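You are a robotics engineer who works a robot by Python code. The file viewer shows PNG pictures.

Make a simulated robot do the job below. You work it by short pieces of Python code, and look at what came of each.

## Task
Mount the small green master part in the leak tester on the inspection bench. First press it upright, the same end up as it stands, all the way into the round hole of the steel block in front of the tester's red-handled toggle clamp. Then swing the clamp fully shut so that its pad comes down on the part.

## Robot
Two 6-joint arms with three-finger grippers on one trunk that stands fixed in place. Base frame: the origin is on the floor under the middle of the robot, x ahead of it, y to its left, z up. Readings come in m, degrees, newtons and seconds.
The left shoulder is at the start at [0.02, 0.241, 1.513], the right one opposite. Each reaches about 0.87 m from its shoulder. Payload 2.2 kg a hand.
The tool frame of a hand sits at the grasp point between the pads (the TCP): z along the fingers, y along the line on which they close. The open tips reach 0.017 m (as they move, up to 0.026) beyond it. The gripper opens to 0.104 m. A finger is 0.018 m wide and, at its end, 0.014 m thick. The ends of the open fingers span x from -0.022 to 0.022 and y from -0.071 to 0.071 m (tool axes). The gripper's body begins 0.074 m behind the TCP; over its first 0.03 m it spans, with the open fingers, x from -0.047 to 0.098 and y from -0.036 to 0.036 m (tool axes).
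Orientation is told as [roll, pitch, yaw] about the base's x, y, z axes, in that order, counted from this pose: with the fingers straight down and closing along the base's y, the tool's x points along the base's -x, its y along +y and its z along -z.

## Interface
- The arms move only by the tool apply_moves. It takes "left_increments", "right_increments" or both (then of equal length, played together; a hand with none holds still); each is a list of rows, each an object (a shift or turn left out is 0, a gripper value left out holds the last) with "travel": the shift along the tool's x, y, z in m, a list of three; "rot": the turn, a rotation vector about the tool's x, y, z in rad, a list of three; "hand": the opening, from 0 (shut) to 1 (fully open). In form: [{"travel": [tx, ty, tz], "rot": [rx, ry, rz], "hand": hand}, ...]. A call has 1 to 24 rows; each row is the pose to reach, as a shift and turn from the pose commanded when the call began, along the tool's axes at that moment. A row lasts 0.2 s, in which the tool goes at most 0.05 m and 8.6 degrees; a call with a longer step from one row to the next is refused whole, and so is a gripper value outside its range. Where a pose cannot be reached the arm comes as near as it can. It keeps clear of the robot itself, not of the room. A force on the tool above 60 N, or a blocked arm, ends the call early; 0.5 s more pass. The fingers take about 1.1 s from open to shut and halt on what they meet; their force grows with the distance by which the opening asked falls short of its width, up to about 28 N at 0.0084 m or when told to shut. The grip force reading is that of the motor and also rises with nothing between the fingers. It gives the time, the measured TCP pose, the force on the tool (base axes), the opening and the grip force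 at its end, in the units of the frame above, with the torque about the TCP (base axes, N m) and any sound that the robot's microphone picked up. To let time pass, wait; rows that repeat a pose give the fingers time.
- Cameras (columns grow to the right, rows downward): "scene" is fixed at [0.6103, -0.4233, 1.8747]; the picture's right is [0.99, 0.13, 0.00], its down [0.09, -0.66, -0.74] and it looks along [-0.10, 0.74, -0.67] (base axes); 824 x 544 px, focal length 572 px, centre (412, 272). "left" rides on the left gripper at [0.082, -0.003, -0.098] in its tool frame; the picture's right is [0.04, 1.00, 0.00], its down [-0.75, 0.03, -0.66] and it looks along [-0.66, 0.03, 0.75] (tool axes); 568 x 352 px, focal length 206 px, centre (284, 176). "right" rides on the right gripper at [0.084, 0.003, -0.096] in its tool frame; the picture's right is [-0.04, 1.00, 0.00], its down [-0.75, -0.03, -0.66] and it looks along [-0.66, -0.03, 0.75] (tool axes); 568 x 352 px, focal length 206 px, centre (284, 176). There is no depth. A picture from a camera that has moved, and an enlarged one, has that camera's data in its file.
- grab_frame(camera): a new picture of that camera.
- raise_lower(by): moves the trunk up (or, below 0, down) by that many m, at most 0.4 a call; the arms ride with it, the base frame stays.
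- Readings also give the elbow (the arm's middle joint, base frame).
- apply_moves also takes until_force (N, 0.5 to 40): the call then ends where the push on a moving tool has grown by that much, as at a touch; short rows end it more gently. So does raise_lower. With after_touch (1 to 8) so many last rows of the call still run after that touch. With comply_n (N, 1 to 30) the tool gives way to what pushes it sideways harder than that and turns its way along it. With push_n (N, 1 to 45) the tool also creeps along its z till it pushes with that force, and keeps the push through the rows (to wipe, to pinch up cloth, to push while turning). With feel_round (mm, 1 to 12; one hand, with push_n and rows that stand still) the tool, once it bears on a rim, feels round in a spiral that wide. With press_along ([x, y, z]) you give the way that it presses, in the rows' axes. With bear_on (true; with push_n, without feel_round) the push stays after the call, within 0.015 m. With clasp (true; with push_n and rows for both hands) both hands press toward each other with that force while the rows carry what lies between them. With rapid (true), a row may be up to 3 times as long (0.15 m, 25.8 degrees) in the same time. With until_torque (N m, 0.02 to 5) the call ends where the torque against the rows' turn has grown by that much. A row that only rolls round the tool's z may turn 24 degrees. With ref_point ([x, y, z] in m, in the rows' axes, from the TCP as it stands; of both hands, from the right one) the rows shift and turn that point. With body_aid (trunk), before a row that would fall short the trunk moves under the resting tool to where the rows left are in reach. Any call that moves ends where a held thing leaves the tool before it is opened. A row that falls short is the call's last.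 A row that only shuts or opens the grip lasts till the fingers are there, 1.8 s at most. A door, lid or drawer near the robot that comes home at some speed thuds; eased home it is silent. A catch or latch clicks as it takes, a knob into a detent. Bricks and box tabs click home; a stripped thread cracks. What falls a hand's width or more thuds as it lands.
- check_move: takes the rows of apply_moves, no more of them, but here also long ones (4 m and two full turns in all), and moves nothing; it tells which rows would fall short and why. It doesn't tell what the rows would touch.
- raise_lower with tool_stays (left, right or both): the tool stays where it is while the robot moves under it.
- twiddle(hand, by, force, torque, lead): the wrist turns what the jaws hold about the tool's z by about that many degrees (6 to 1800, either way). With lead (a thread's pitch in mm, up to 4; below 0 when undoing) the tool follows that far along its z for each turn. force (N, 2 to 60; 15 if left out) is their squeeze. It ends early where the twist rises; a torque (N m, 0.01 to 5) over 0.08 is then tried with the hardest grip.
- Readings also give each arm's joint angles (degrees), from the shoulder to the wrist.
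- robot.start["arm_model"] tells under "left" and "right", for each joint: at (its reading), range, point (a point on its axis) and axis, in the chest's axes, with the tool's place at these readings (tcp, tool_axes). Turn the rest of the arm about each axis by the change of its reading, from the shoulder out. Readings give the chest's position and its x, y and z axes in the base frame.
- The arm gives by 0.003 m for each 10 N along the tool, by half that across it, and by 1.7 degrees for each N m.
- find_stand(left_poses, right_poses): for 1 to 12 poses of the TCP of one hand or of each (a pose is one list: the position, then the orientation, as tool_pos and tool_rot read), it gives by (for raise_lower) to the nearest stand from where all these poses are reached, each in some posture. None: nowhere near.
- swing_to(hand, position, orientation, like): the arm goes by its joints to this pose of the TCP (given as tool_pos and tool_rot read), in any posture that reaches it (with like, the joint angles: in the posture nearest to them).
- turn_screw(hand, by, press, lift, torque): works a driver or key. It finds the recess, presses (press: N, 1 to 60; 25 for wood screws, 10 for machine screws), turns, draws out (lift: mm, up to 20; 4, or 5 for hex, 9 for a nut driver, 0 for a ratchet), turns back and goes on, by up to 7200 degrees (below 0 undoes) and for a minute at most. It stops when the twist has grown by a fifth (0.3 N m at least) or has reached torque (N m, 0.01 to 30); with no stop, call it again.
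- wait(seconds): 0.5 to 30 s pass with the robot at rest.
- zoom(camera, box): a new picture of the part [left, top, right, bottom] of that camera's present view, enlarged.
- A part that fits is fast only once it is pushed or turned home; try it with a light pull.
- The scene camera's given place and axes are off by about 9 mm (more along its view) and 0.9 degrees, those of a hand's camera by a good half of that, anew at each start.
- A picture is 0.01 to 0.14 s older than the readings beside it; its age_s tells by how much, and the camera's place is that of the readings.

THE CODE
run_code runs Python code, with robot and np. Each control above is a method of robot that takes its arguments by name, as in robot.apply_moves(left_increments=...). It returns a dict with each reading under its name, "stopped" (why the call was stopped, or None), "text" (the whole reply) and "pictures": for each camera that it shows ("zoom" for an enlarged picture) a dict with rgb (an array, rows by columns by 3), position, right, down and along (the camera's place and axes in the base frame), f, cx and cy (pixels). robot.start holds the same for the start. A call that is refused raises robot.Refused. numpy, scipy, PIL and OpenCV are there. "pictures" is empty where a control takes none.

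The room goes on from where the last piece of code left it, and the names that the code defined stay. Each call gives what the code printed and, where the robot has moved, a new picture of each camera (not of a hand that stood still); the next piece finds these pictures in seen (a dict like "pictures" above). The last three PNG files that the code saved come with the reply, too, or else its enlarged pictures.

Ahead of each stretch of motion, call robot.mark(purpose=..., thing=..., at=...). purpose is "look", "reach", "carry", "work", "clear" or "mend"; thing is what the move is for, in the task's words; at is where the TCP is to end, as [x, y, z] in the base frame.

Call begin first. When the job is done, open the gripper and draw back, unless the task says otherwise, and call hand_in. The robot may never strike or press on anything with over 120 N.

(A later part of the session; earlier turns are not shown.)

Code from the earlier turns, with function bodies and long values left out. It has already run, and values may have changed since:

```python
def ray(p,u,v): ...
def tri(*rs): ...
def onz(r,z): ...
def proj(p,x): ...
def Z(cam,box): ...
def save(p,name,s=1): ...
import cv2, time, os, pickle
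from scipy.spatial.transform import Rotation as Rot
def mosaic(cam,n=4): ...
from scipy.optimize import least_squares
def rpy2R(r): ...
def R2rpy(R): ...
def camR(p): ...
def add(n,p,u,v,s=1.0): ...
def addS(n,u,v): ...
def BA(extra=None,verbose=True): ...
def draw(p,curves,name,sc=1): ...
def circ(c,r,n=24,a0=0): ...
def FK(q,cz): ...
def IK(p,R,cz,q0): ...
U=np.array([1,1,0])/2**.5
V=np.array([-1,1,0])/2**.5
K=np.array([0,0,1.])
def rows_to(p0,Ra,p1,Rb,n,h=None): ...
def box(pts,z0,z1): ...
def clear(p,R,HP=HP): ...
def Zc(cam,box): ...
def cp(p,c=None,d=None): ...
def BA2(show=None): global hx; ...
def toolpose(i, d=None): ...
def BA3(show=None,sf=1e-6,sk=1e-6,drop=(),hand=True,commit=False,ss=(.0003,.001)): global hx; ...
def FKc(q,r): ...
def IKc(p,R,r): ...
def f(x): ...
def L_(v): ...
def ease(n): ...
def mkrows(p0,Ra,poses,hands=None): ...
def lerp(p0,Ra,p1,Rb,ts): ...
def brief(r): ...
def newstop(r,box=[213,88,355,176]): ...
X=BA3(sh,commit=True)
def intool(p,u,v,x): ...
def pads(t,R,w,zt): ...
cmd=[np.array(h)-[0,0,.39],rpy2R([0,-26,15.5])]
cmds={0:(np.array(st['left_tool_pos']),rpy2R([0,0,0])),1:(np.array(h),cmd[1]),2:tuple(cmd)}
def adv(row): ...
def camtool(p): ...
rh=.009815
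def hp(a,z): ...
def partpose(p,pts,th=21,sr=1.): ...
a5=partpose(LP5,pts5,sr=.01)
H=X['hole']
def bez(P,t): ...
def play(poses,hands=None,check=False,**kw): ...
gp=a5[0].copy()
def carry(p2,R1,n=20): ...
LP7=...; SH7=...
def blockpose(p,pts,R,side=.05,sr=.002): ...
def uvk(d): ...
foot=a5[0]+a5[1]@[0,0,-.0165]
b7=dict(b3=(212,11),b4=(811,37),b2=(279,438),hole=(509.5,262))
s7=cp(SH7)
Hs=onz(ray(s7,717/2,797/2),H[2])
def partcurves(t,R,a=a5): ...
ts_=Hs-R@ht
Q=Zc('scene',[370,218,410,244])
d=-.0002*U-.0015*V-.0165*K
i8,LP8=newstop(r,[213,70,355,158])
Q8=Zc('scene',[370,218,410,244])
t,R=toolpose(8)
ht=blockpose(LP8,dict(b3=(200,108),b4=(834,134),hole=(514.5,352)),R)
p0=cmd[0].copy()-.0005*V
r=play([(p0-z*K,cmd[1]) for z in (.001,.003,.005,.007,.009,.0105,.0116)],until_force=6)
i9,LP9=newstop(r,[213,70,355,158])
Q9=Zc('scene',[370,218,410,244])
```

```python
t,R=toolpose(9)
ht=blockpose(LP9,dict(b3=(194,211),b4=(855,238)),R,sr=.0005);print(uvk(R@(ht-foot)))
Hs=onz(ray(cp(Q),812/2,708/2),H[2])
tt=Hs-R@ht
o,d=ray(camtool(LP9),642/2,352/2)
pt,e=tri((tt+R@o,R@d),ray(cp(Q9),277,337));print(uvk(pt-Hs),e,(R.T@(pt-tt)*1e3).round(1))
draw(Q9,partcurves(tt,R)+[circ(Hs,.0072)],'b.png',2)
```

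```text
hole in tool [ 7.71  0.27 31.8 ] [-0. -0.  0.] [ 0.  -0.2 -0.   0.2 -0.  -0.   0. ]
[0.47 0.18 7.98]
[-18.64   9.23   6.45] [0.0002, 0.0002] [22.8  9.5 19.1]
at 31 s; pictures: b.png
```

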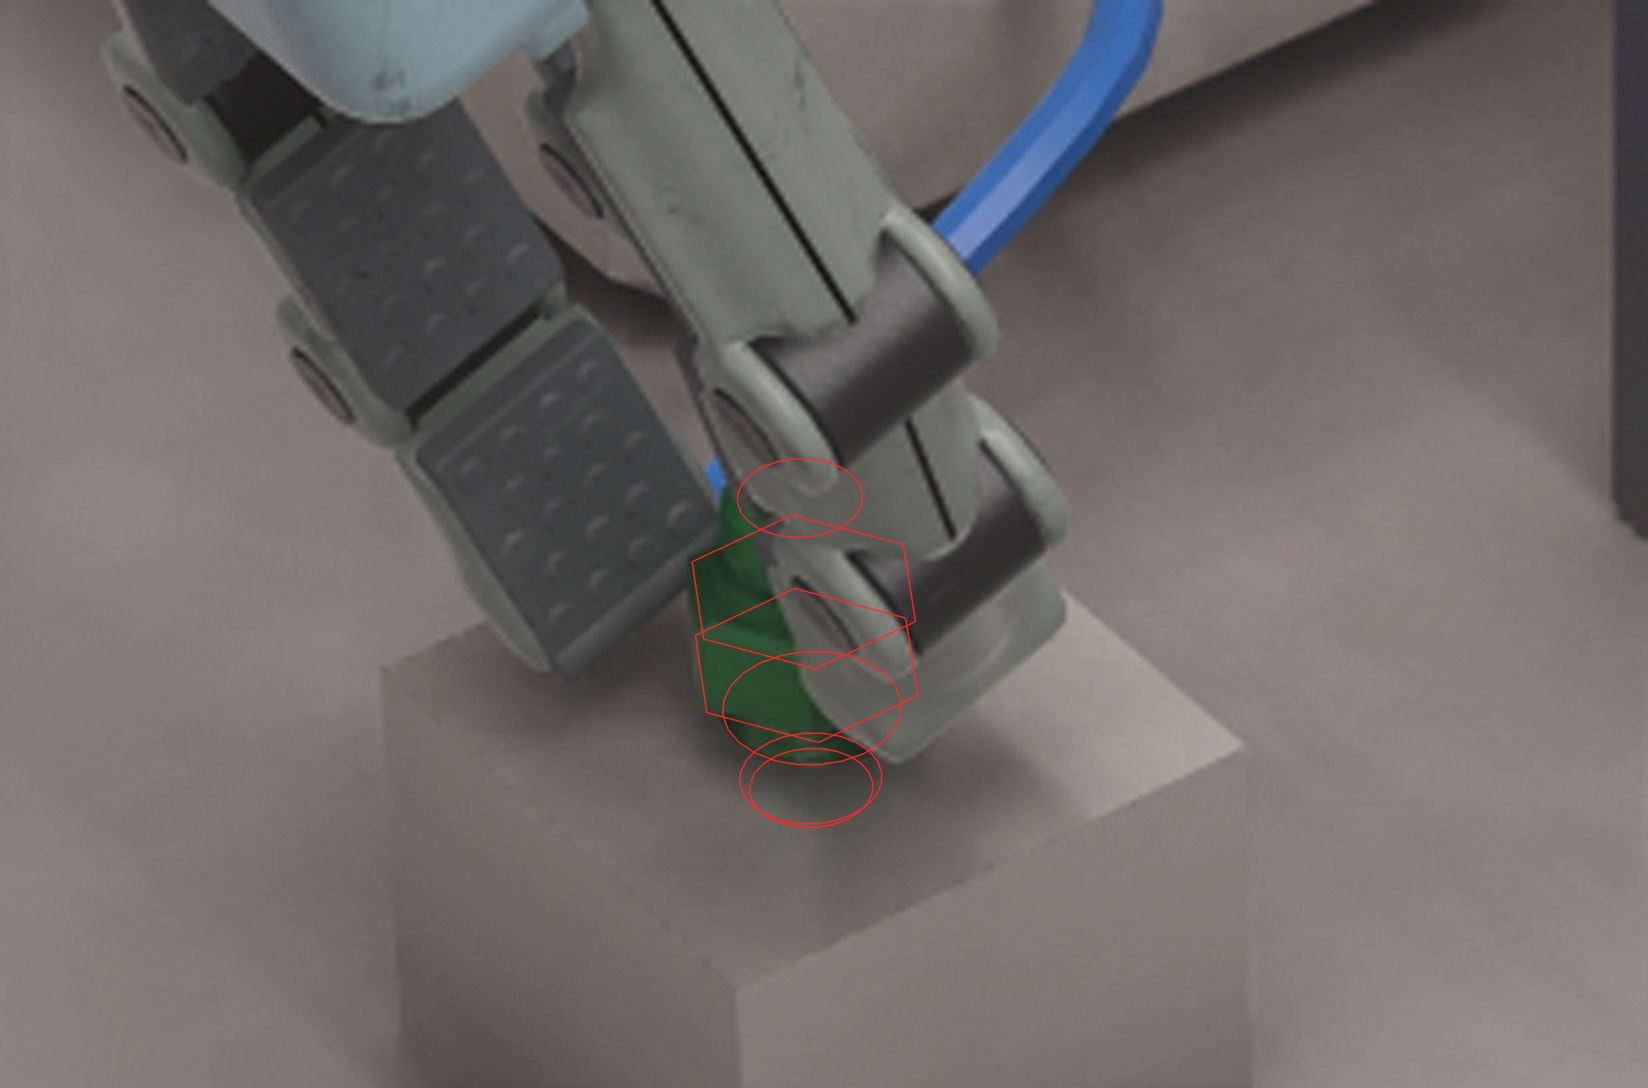

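```python
Q9b=Zc('scene',[376,222,403,240]);P9b=Zc('left',[228,88,328,150]);P9b['stop']=9
save(Q9b,'b.png',2);save(P9b,'a.png',3)
for pa,pb in ((Q,Q8),(Q8,Q9)):
    y0=70 if pa is Q else 150
    m=cv2.matchTemplate(pb['rgb'],pa['rgb'][y0:y0+110,380:520],cv2.TM_CCOEFF_NORMED);_,v,_,l=cv2.minMaxLoc(m);print(v,l[0]-380,l[1]-y0)
```

```text
0.9688095450401306 4 85
0.9840952157974243 -2 59
at 31 s; pictures: b.png, a.png
```

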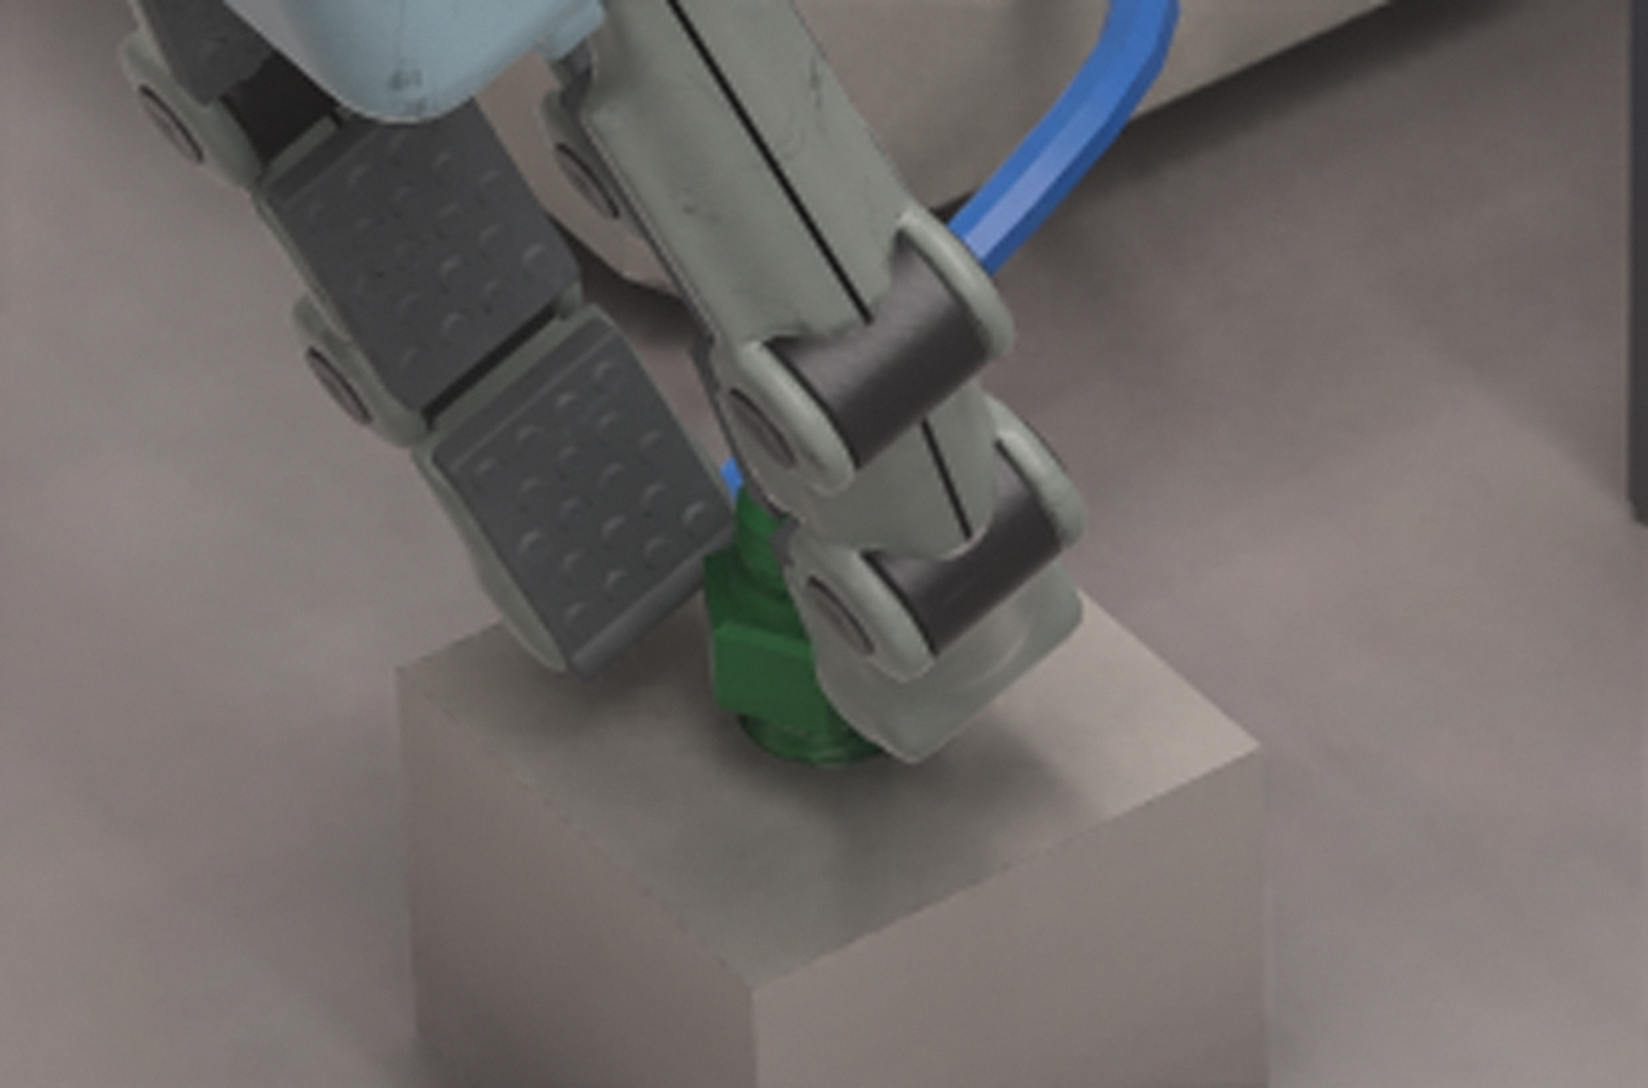

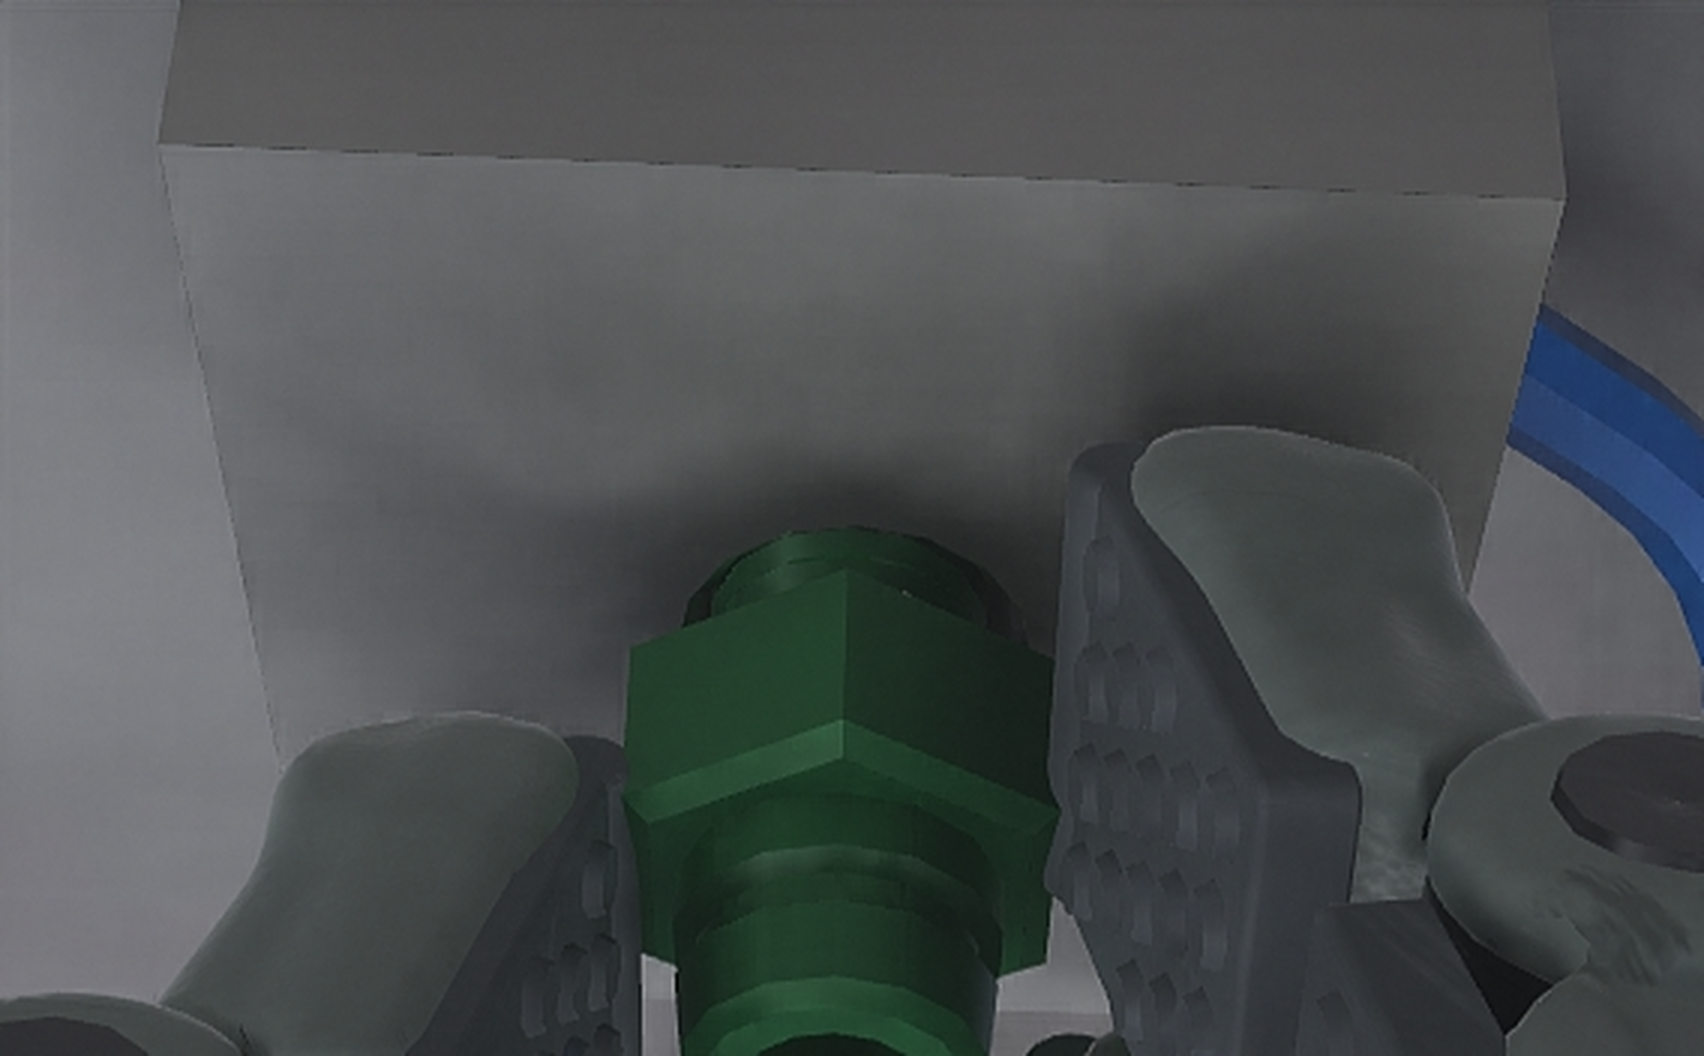

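```python
t,R=toolpose(9)
ht=blockpose(P9b,dict(b3=(158/1.5,144/1.5),b4=(1567/1.5,199/1.5)),R,sr=.0005);print(uvk(R@(ht-foot)))
p0=cmd[0].copy()+.0005*U;cmd9=[cmd[0].copy(),cmd[1].copy()]
r=play([(p0-z*K,cmd[1]) for z in (.001,.002,.0028,.0036,.0044,.0052,.006)],until_force=4)
i10,LP10=newstop(r,[228,88,328,150]);save(LP10,'a.png',2)
Q10=Zc('scene',[370,218,410,244]);save(Q10,'b.png',2)
```

```text
hole in tool [ 7.75  0.31 31.66] [-0.01 -0.01  0.01] [ 0.  -0.6 -0.   0.6 -0.1 -0.1  0.2]
[0.38 0.21 8.09]
STOPPED time_s: 33.0
left_tool_pos: [0.3902, 0.6859, 0.982]
left_tool_rot: [0.3, -20.9, 44.8]
left_contact_force: [0.7, 0.8, 2.4]
left_wrist_torque: [0.04, 0.01, 0.0]
left_gripper_width: 0.0181
left_grip_force: 27.7
left_joint angles: [3.4, 49.2, 0.0, 62.5, 41.1, -56.8, 27.9]
left_elbow: [0.0635, 0.4997, 1.2802]
right_tool_pos: [0.5067, -0.241, 1.0725]
right_tool_rot: [0.1, 3.5, 0.0]
right_contact_force: [-0.1, 0.3, 0.4]
right_wrist_torque: [0.03, 0.05, -0.02]
right_gripper_width: 0.104
right_grip_force: 0.0
right_joint angles: [28.2, 0.0, 0.0, 80.6, 0.0, -112.2, 0.0]
right_elbow: [0.2064, -0.2419, 1.2117]
left joints allow a turn about the tool's z of: [200.0, -140.0]
trunk travel left (down, up): [-0.692, 0.05]
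chest position: [0.0001, -0.0002, 1.4993]
chest axes: [[1.0, 0.0001, -0.0009], [-0.0001, 1.0, 0.0001], [0.0009, -0.0001, 1.0]]
stopped in row 7 (left hand): the force on the tool changed by as much as was asked; the commanded pose now lies on the row's line, as far along as the tool got
{'stopped': "stopped in row 7 (left hand): the force on the tool changed by as much as was asked; the commanded pose now lies on the row's line, as far along as the tool got", 'time_s': 33.0, 'left_tool_pos': [0.3902, 0.6859, 0.982], 'left_tool_rot': [0.3, -20.9, 44.8], 'left_contact_force': [0.7, 0.8, 2.4], 'left_wrist_torque': [0.04, 0.01, 0.0], 'left_gripper_width': 0.0181, 'left_grip_force': 27.7, 'left_joint angles': [3.4, 49.2, 0.0, 62.5, 41.1, -56.8, 27.9], 'left_elbow': [0.0635, 0.4997, 1.2802], "left joints allow a turn about the tool's z of": [200.0, -140.0], 'chest position': [0.0001, -0.0002, 1.4993]}
stop 10 tool [0.3904 0.6872 0.981 ] [  0.27 -20.83  44.93]
at 33 s; pictures: scene, left, a.png, b.png
```

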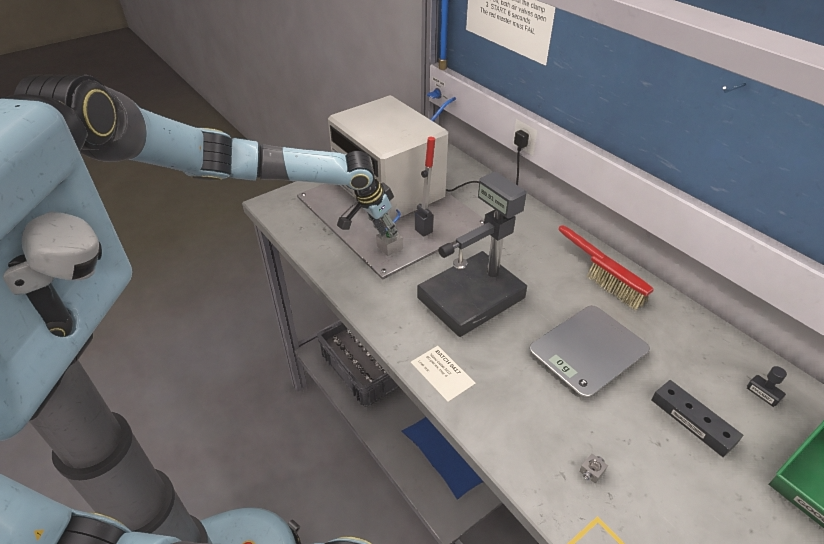

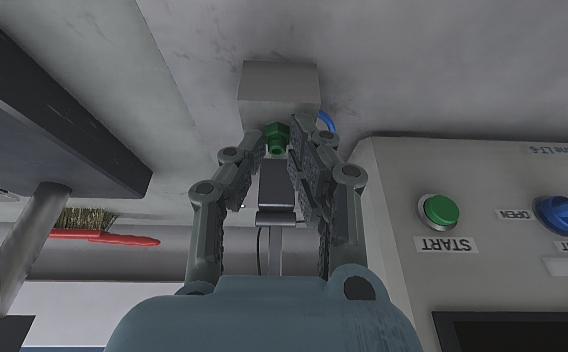

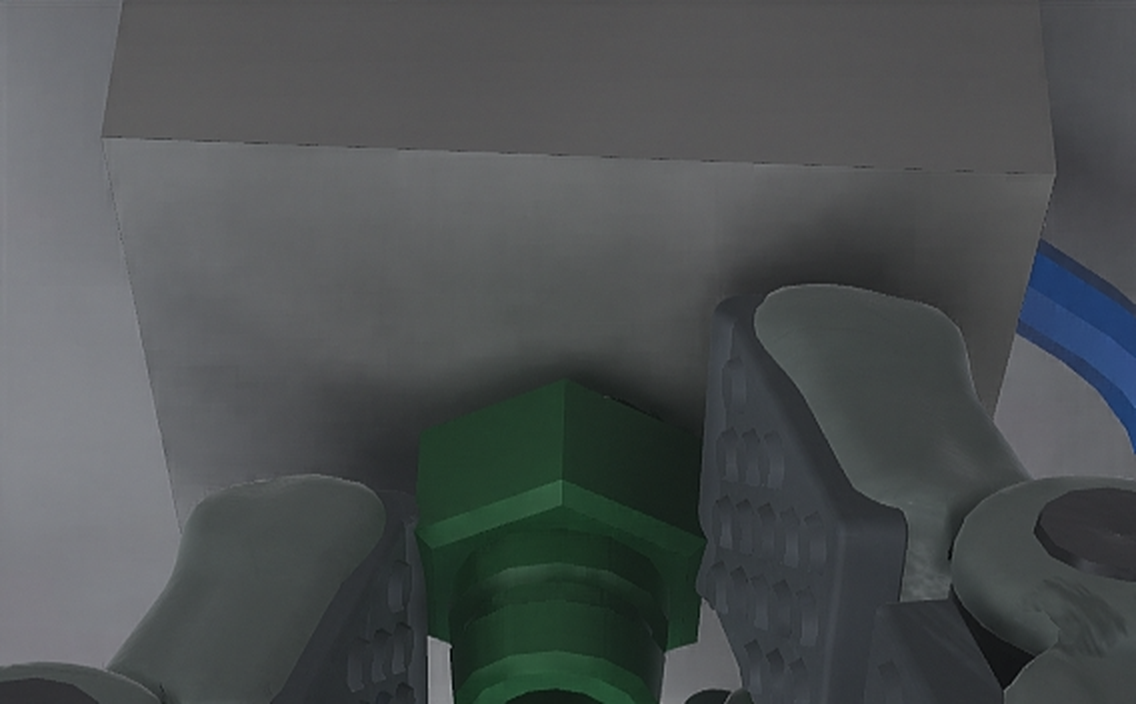

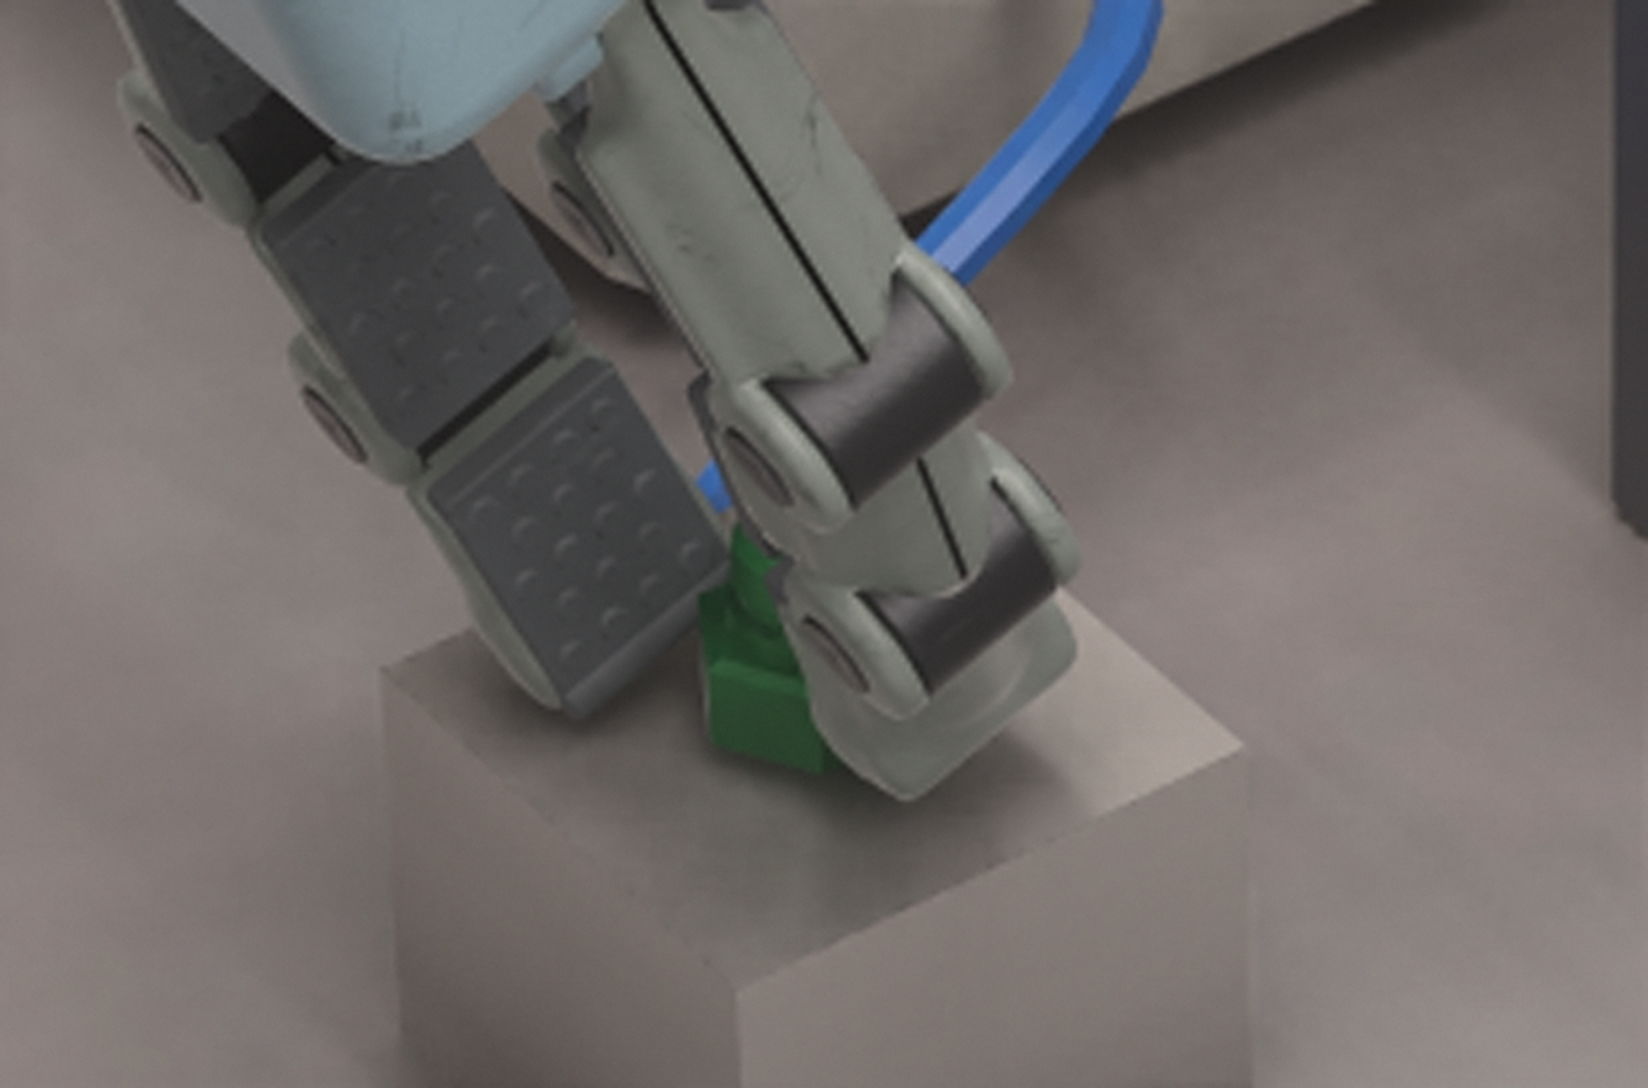

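```python
t,R=toolpose(10)
ht=blockpose(LP10,dict(b3=(102,136),b4=(1056,174)),R,sr=.0005);print(uvk(R@(ht-foot)))
tt=Hs-R@ht
o,d=ray(camtool(LP10),738/2,295/2)
pt,e=tri((tt+R@o,R@d),ray(cp(Q10),577/2,719/2));print('finger corner',uvk(pt-Hs),e,(R.T@(pt-tt)*1e3).round(1))
o,d=ray(camtool(LP10),566/2,378/2)
pt,e=tri((tt+R@o,R@d),ray(cp(Q10),713/2,746/2));print('hex lower near corner',uvk(pt-Hs),e,(R.T@(pt-tt)*1e3).round(1))
draw(Q10,partcurves(tt,R)+[circ(Hs,.0072)],'b.png',2)
# height of the hexagon's lower edge above the foot, from the pictures on the bench
print(X['top'][2]-X['pA'][2])
```

```text
hole in tool [ 6.87  0.57 28.3 ] [-0.   -0.    0.01] [ 0.  -0.3 -0.   0.3 -0.1 -0.1  0.1]
[ 0.02  0.45 11.55]
finger corner [-16.83   8.84   1.34] [0.0, 0.0] [22.1  9.4 21.1]
hex lower near corner [-10.05  -0.58   1.48] [0.0001, 0.0001] [15.7  0.  23.3]
0.02926703823562704
at 33 s; pictures: b.png
```

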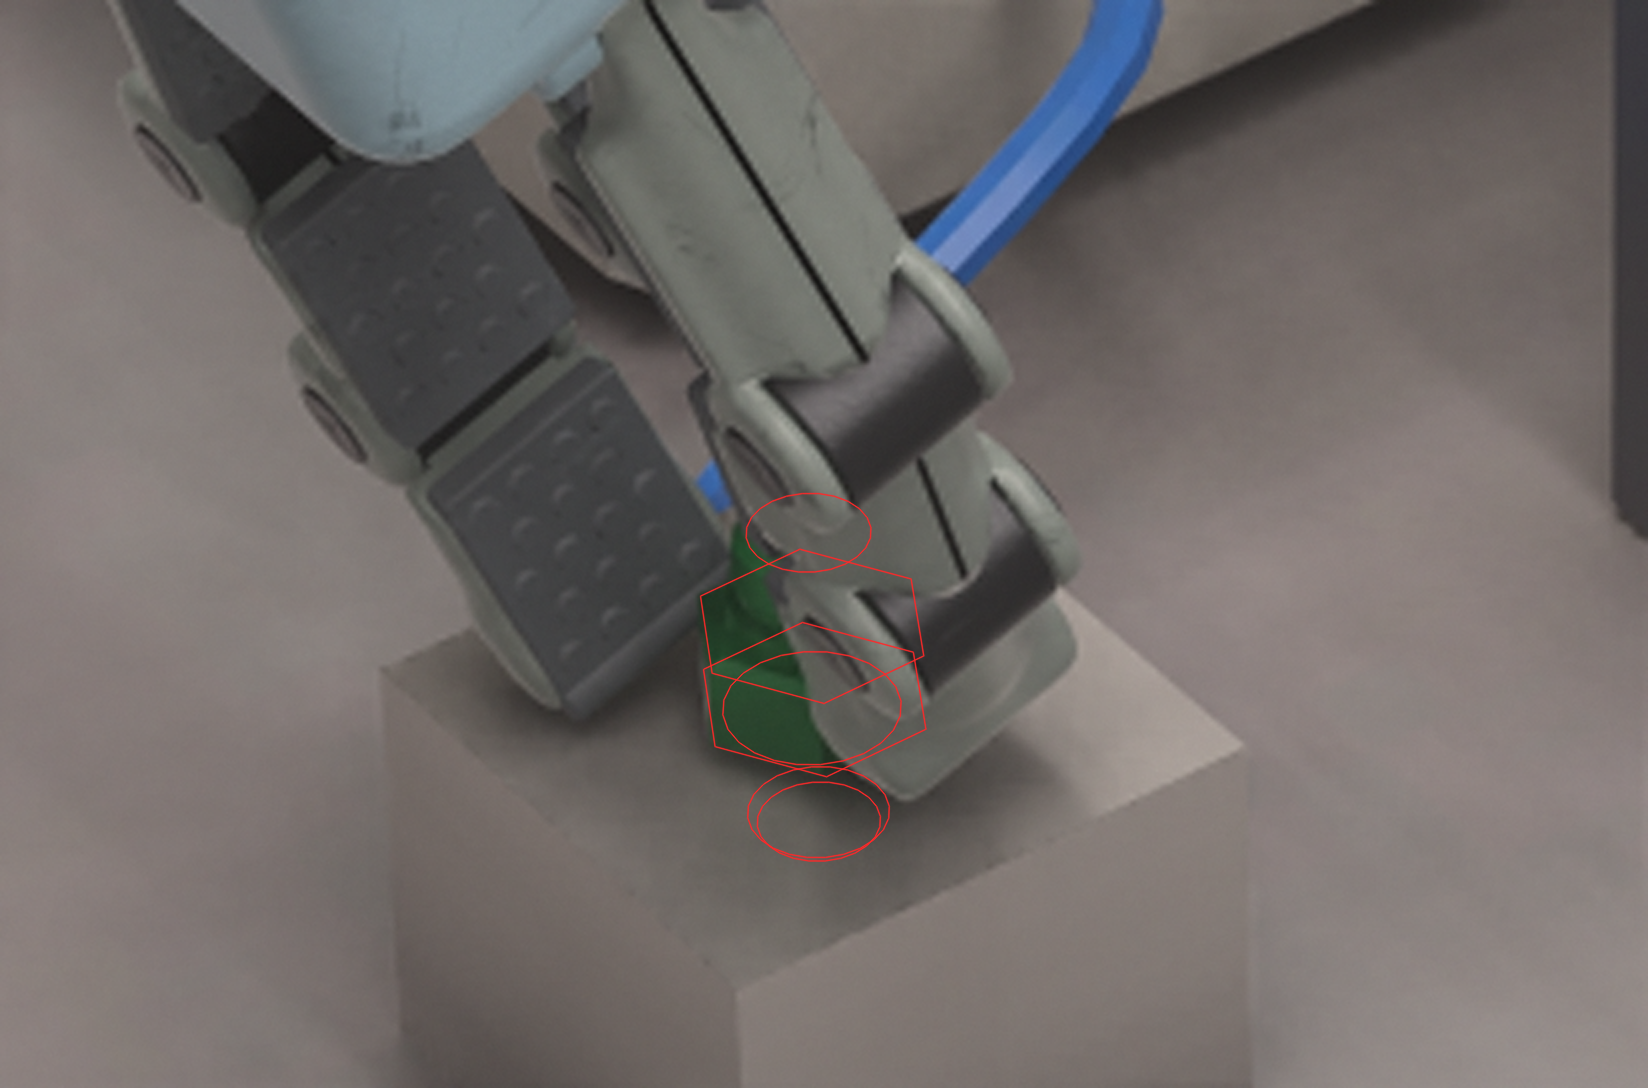

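```python
cmd[0]=p0-.0043*K
p0=cmd[0].copy()
r=play([(p0-z*K,cmd[1]) for z in (.001,.002,.003,.003,.003,.003)]);print(r['text'][-200:])
i11,LP11=newstop(r,[228,88,328,150]);save(LP11,'a.png',2)
Q11=Zc('scene',[370,218,410,244]);save(Q11,'b.png',2)
```

```text
{'stopped': None, 'time_s': 34.5, 'left_tool_pos': [0.3898, 0.6858, 0.9818], 'left_tool_rot': [0.4, -21.0, 45.0], 'left_contact_force': [-0.1, 0.4, 7.2], 'left_mean force': [-0.72, -1.82, 7.18], 'left_wrist_torque': [0.07, 0.14, 0.07], 'left_gripper_width': 0.0181, 'left_grip_force': 27.7, 'left_joint angles': [3.4, 49.1, 0.0, 62.4, 40.9, -56.7, 28.0], 'left_elbow': [0.0657, 0.4982, 1.2798], "left joints allow a turn about the tool's z of": [200.0, -140.0], 'chest position': [0.0003, -0.0013, 1.4996]}
tool's z of: [200.0, -140.0]
trunk travel left (down, up): [-0.692, 0.05]
chest position: [0.0003, -0.0013, 1.4996]
chest axes: [[1.0, 0.0001, -0.0005], [-0.0001, 1.0, 0.0006], [0.0005, -0.0006, 1.0]]
stop 11 tool [0.3896 0.6864 0.9808] [  0.28 -20.93  44.9 ]
at 34 s; pictures: scene, a.png, b.png
```

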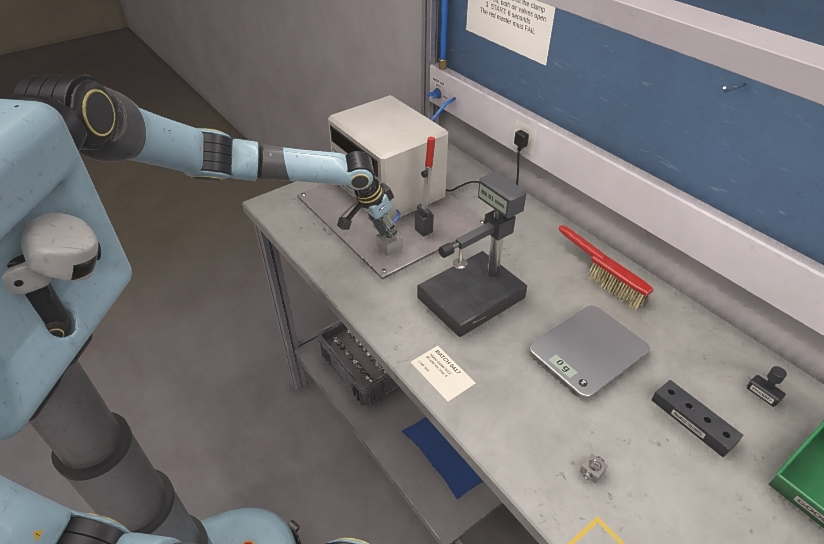

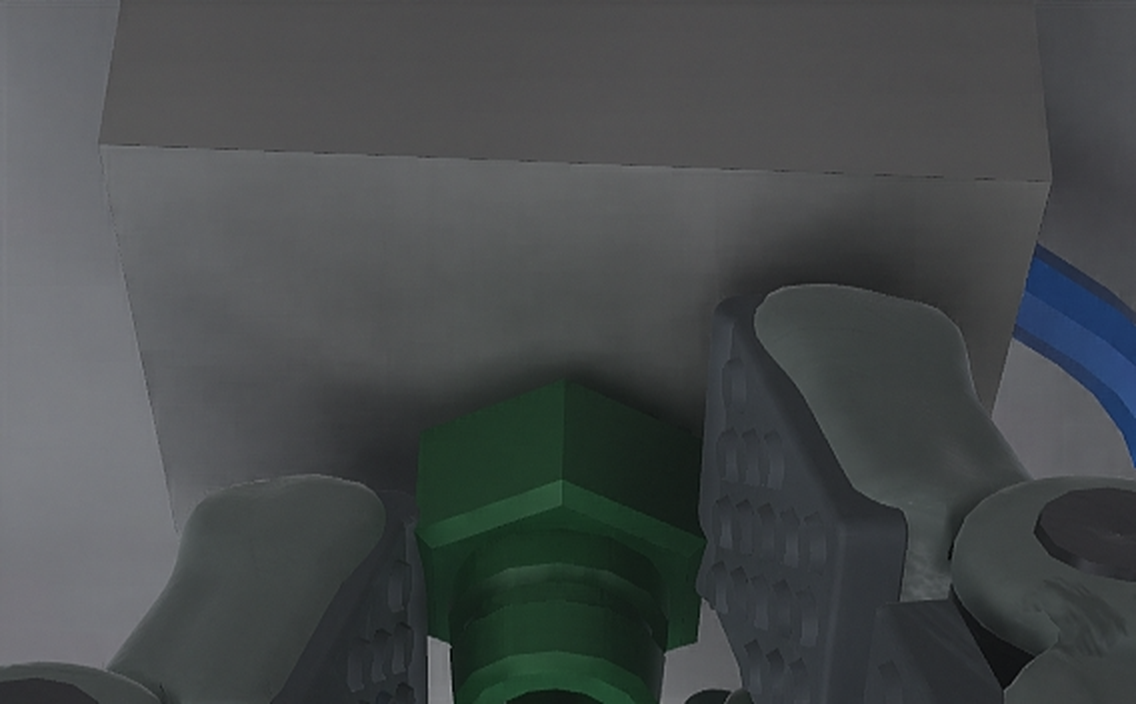

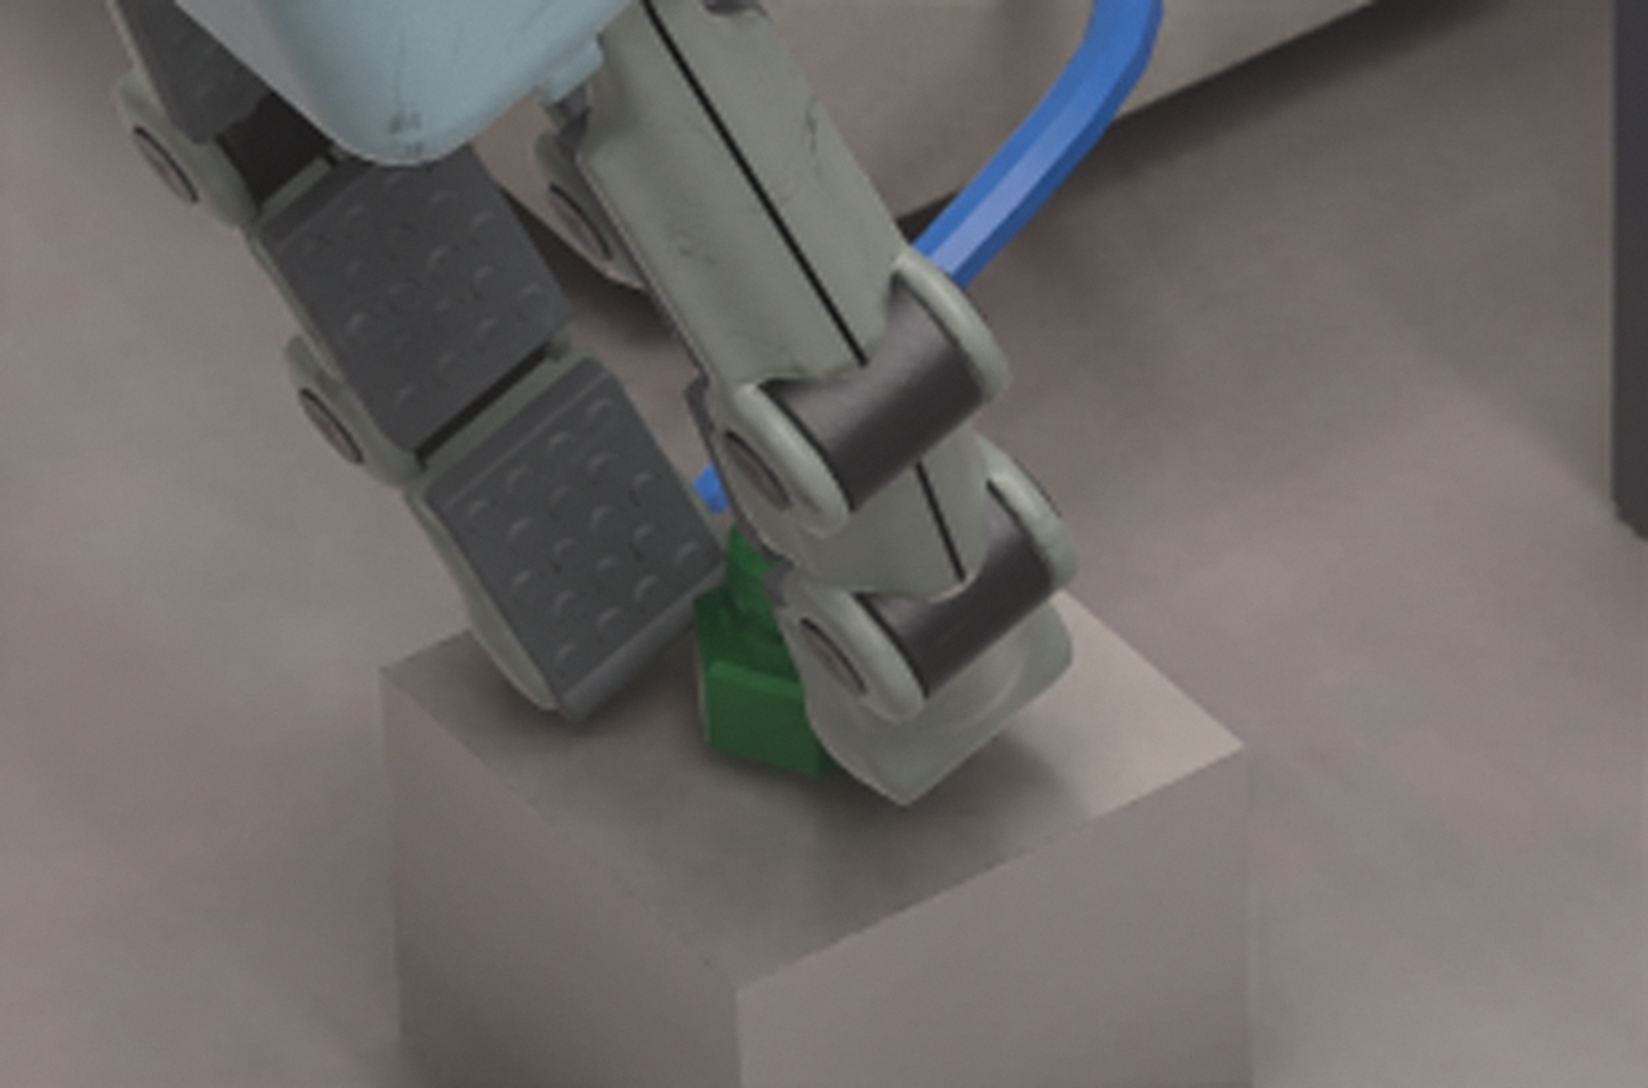

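```python
pu=cmd[0]+.0037*K;Ru=cmd[1].copy()
hc=pu+Ru@gp+.0003*V+.0002*U      # hexagon centre in the commanded frame
Rn=rpy2R([-.2,-8,45.1]);gp2=np.array([.006,0,.0222])
pn=hc-Rn@gp2
poses=[(pu,Ru),(pu+.0005*K,Ru),(pu+.001*K,Ru)]+[(p+.001*K*(1-t),R) for t,(p,R) in zip(ease(4),lerp(pu,Ru,pn,Rn,ease(4)))]
hands=[.12,.19,.24,.25,.25,.25,.25]
ck=play(poses,hands,check=True);print(ck)
if ck.startswith('every'):
    robot.mark(purpose='reach',thing='small green master part',at=L_(pn.round(4)))
    r=play(poses,hands)
    i12,LP12=newstop(r,[225,100,335,170]);save(LP12,'a.png',2)
    LP12b=Zc('left',[213,70,355,158]);LP12b['stop']=i12;save(LP12b,'c.png',2)
    Q12=Zc('scene',[370,218,410,244]);save(Q12,'b.png',2)
```

```text
every row is in reach
{'stopped': None, 'time_s': 36.6, 'left_tool_pos': [0.3948, 0.6907, 0.9799], 'left_tool_rot': [-0.3, -8.0, 45.0], 'left_contact_force': [0.4, -0.4, 0.1], 'left_wrist_torque': [-0.02, 0.01, -0.02], 'left_gripper_width': 0.0246, 'left_grip_force': 0.0, 'left_joint angles': [19.7, 46.4, 0.0, 43.7, 43.1, -68.4, 12.8], 'left_elbow': [0.1258, 0.4887, 1.2887], "left joints allow a turn about the tool's z of": [180.0, -160.0], 'chest position': [0.0019, -0.0002, 1.4995]}
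stop 12 tool [0.3937 0.6918 0.9792] [-0.29 -7.97 45.16]
at 37 s; pictures: scene, left, a.png, c.png, b.png
```

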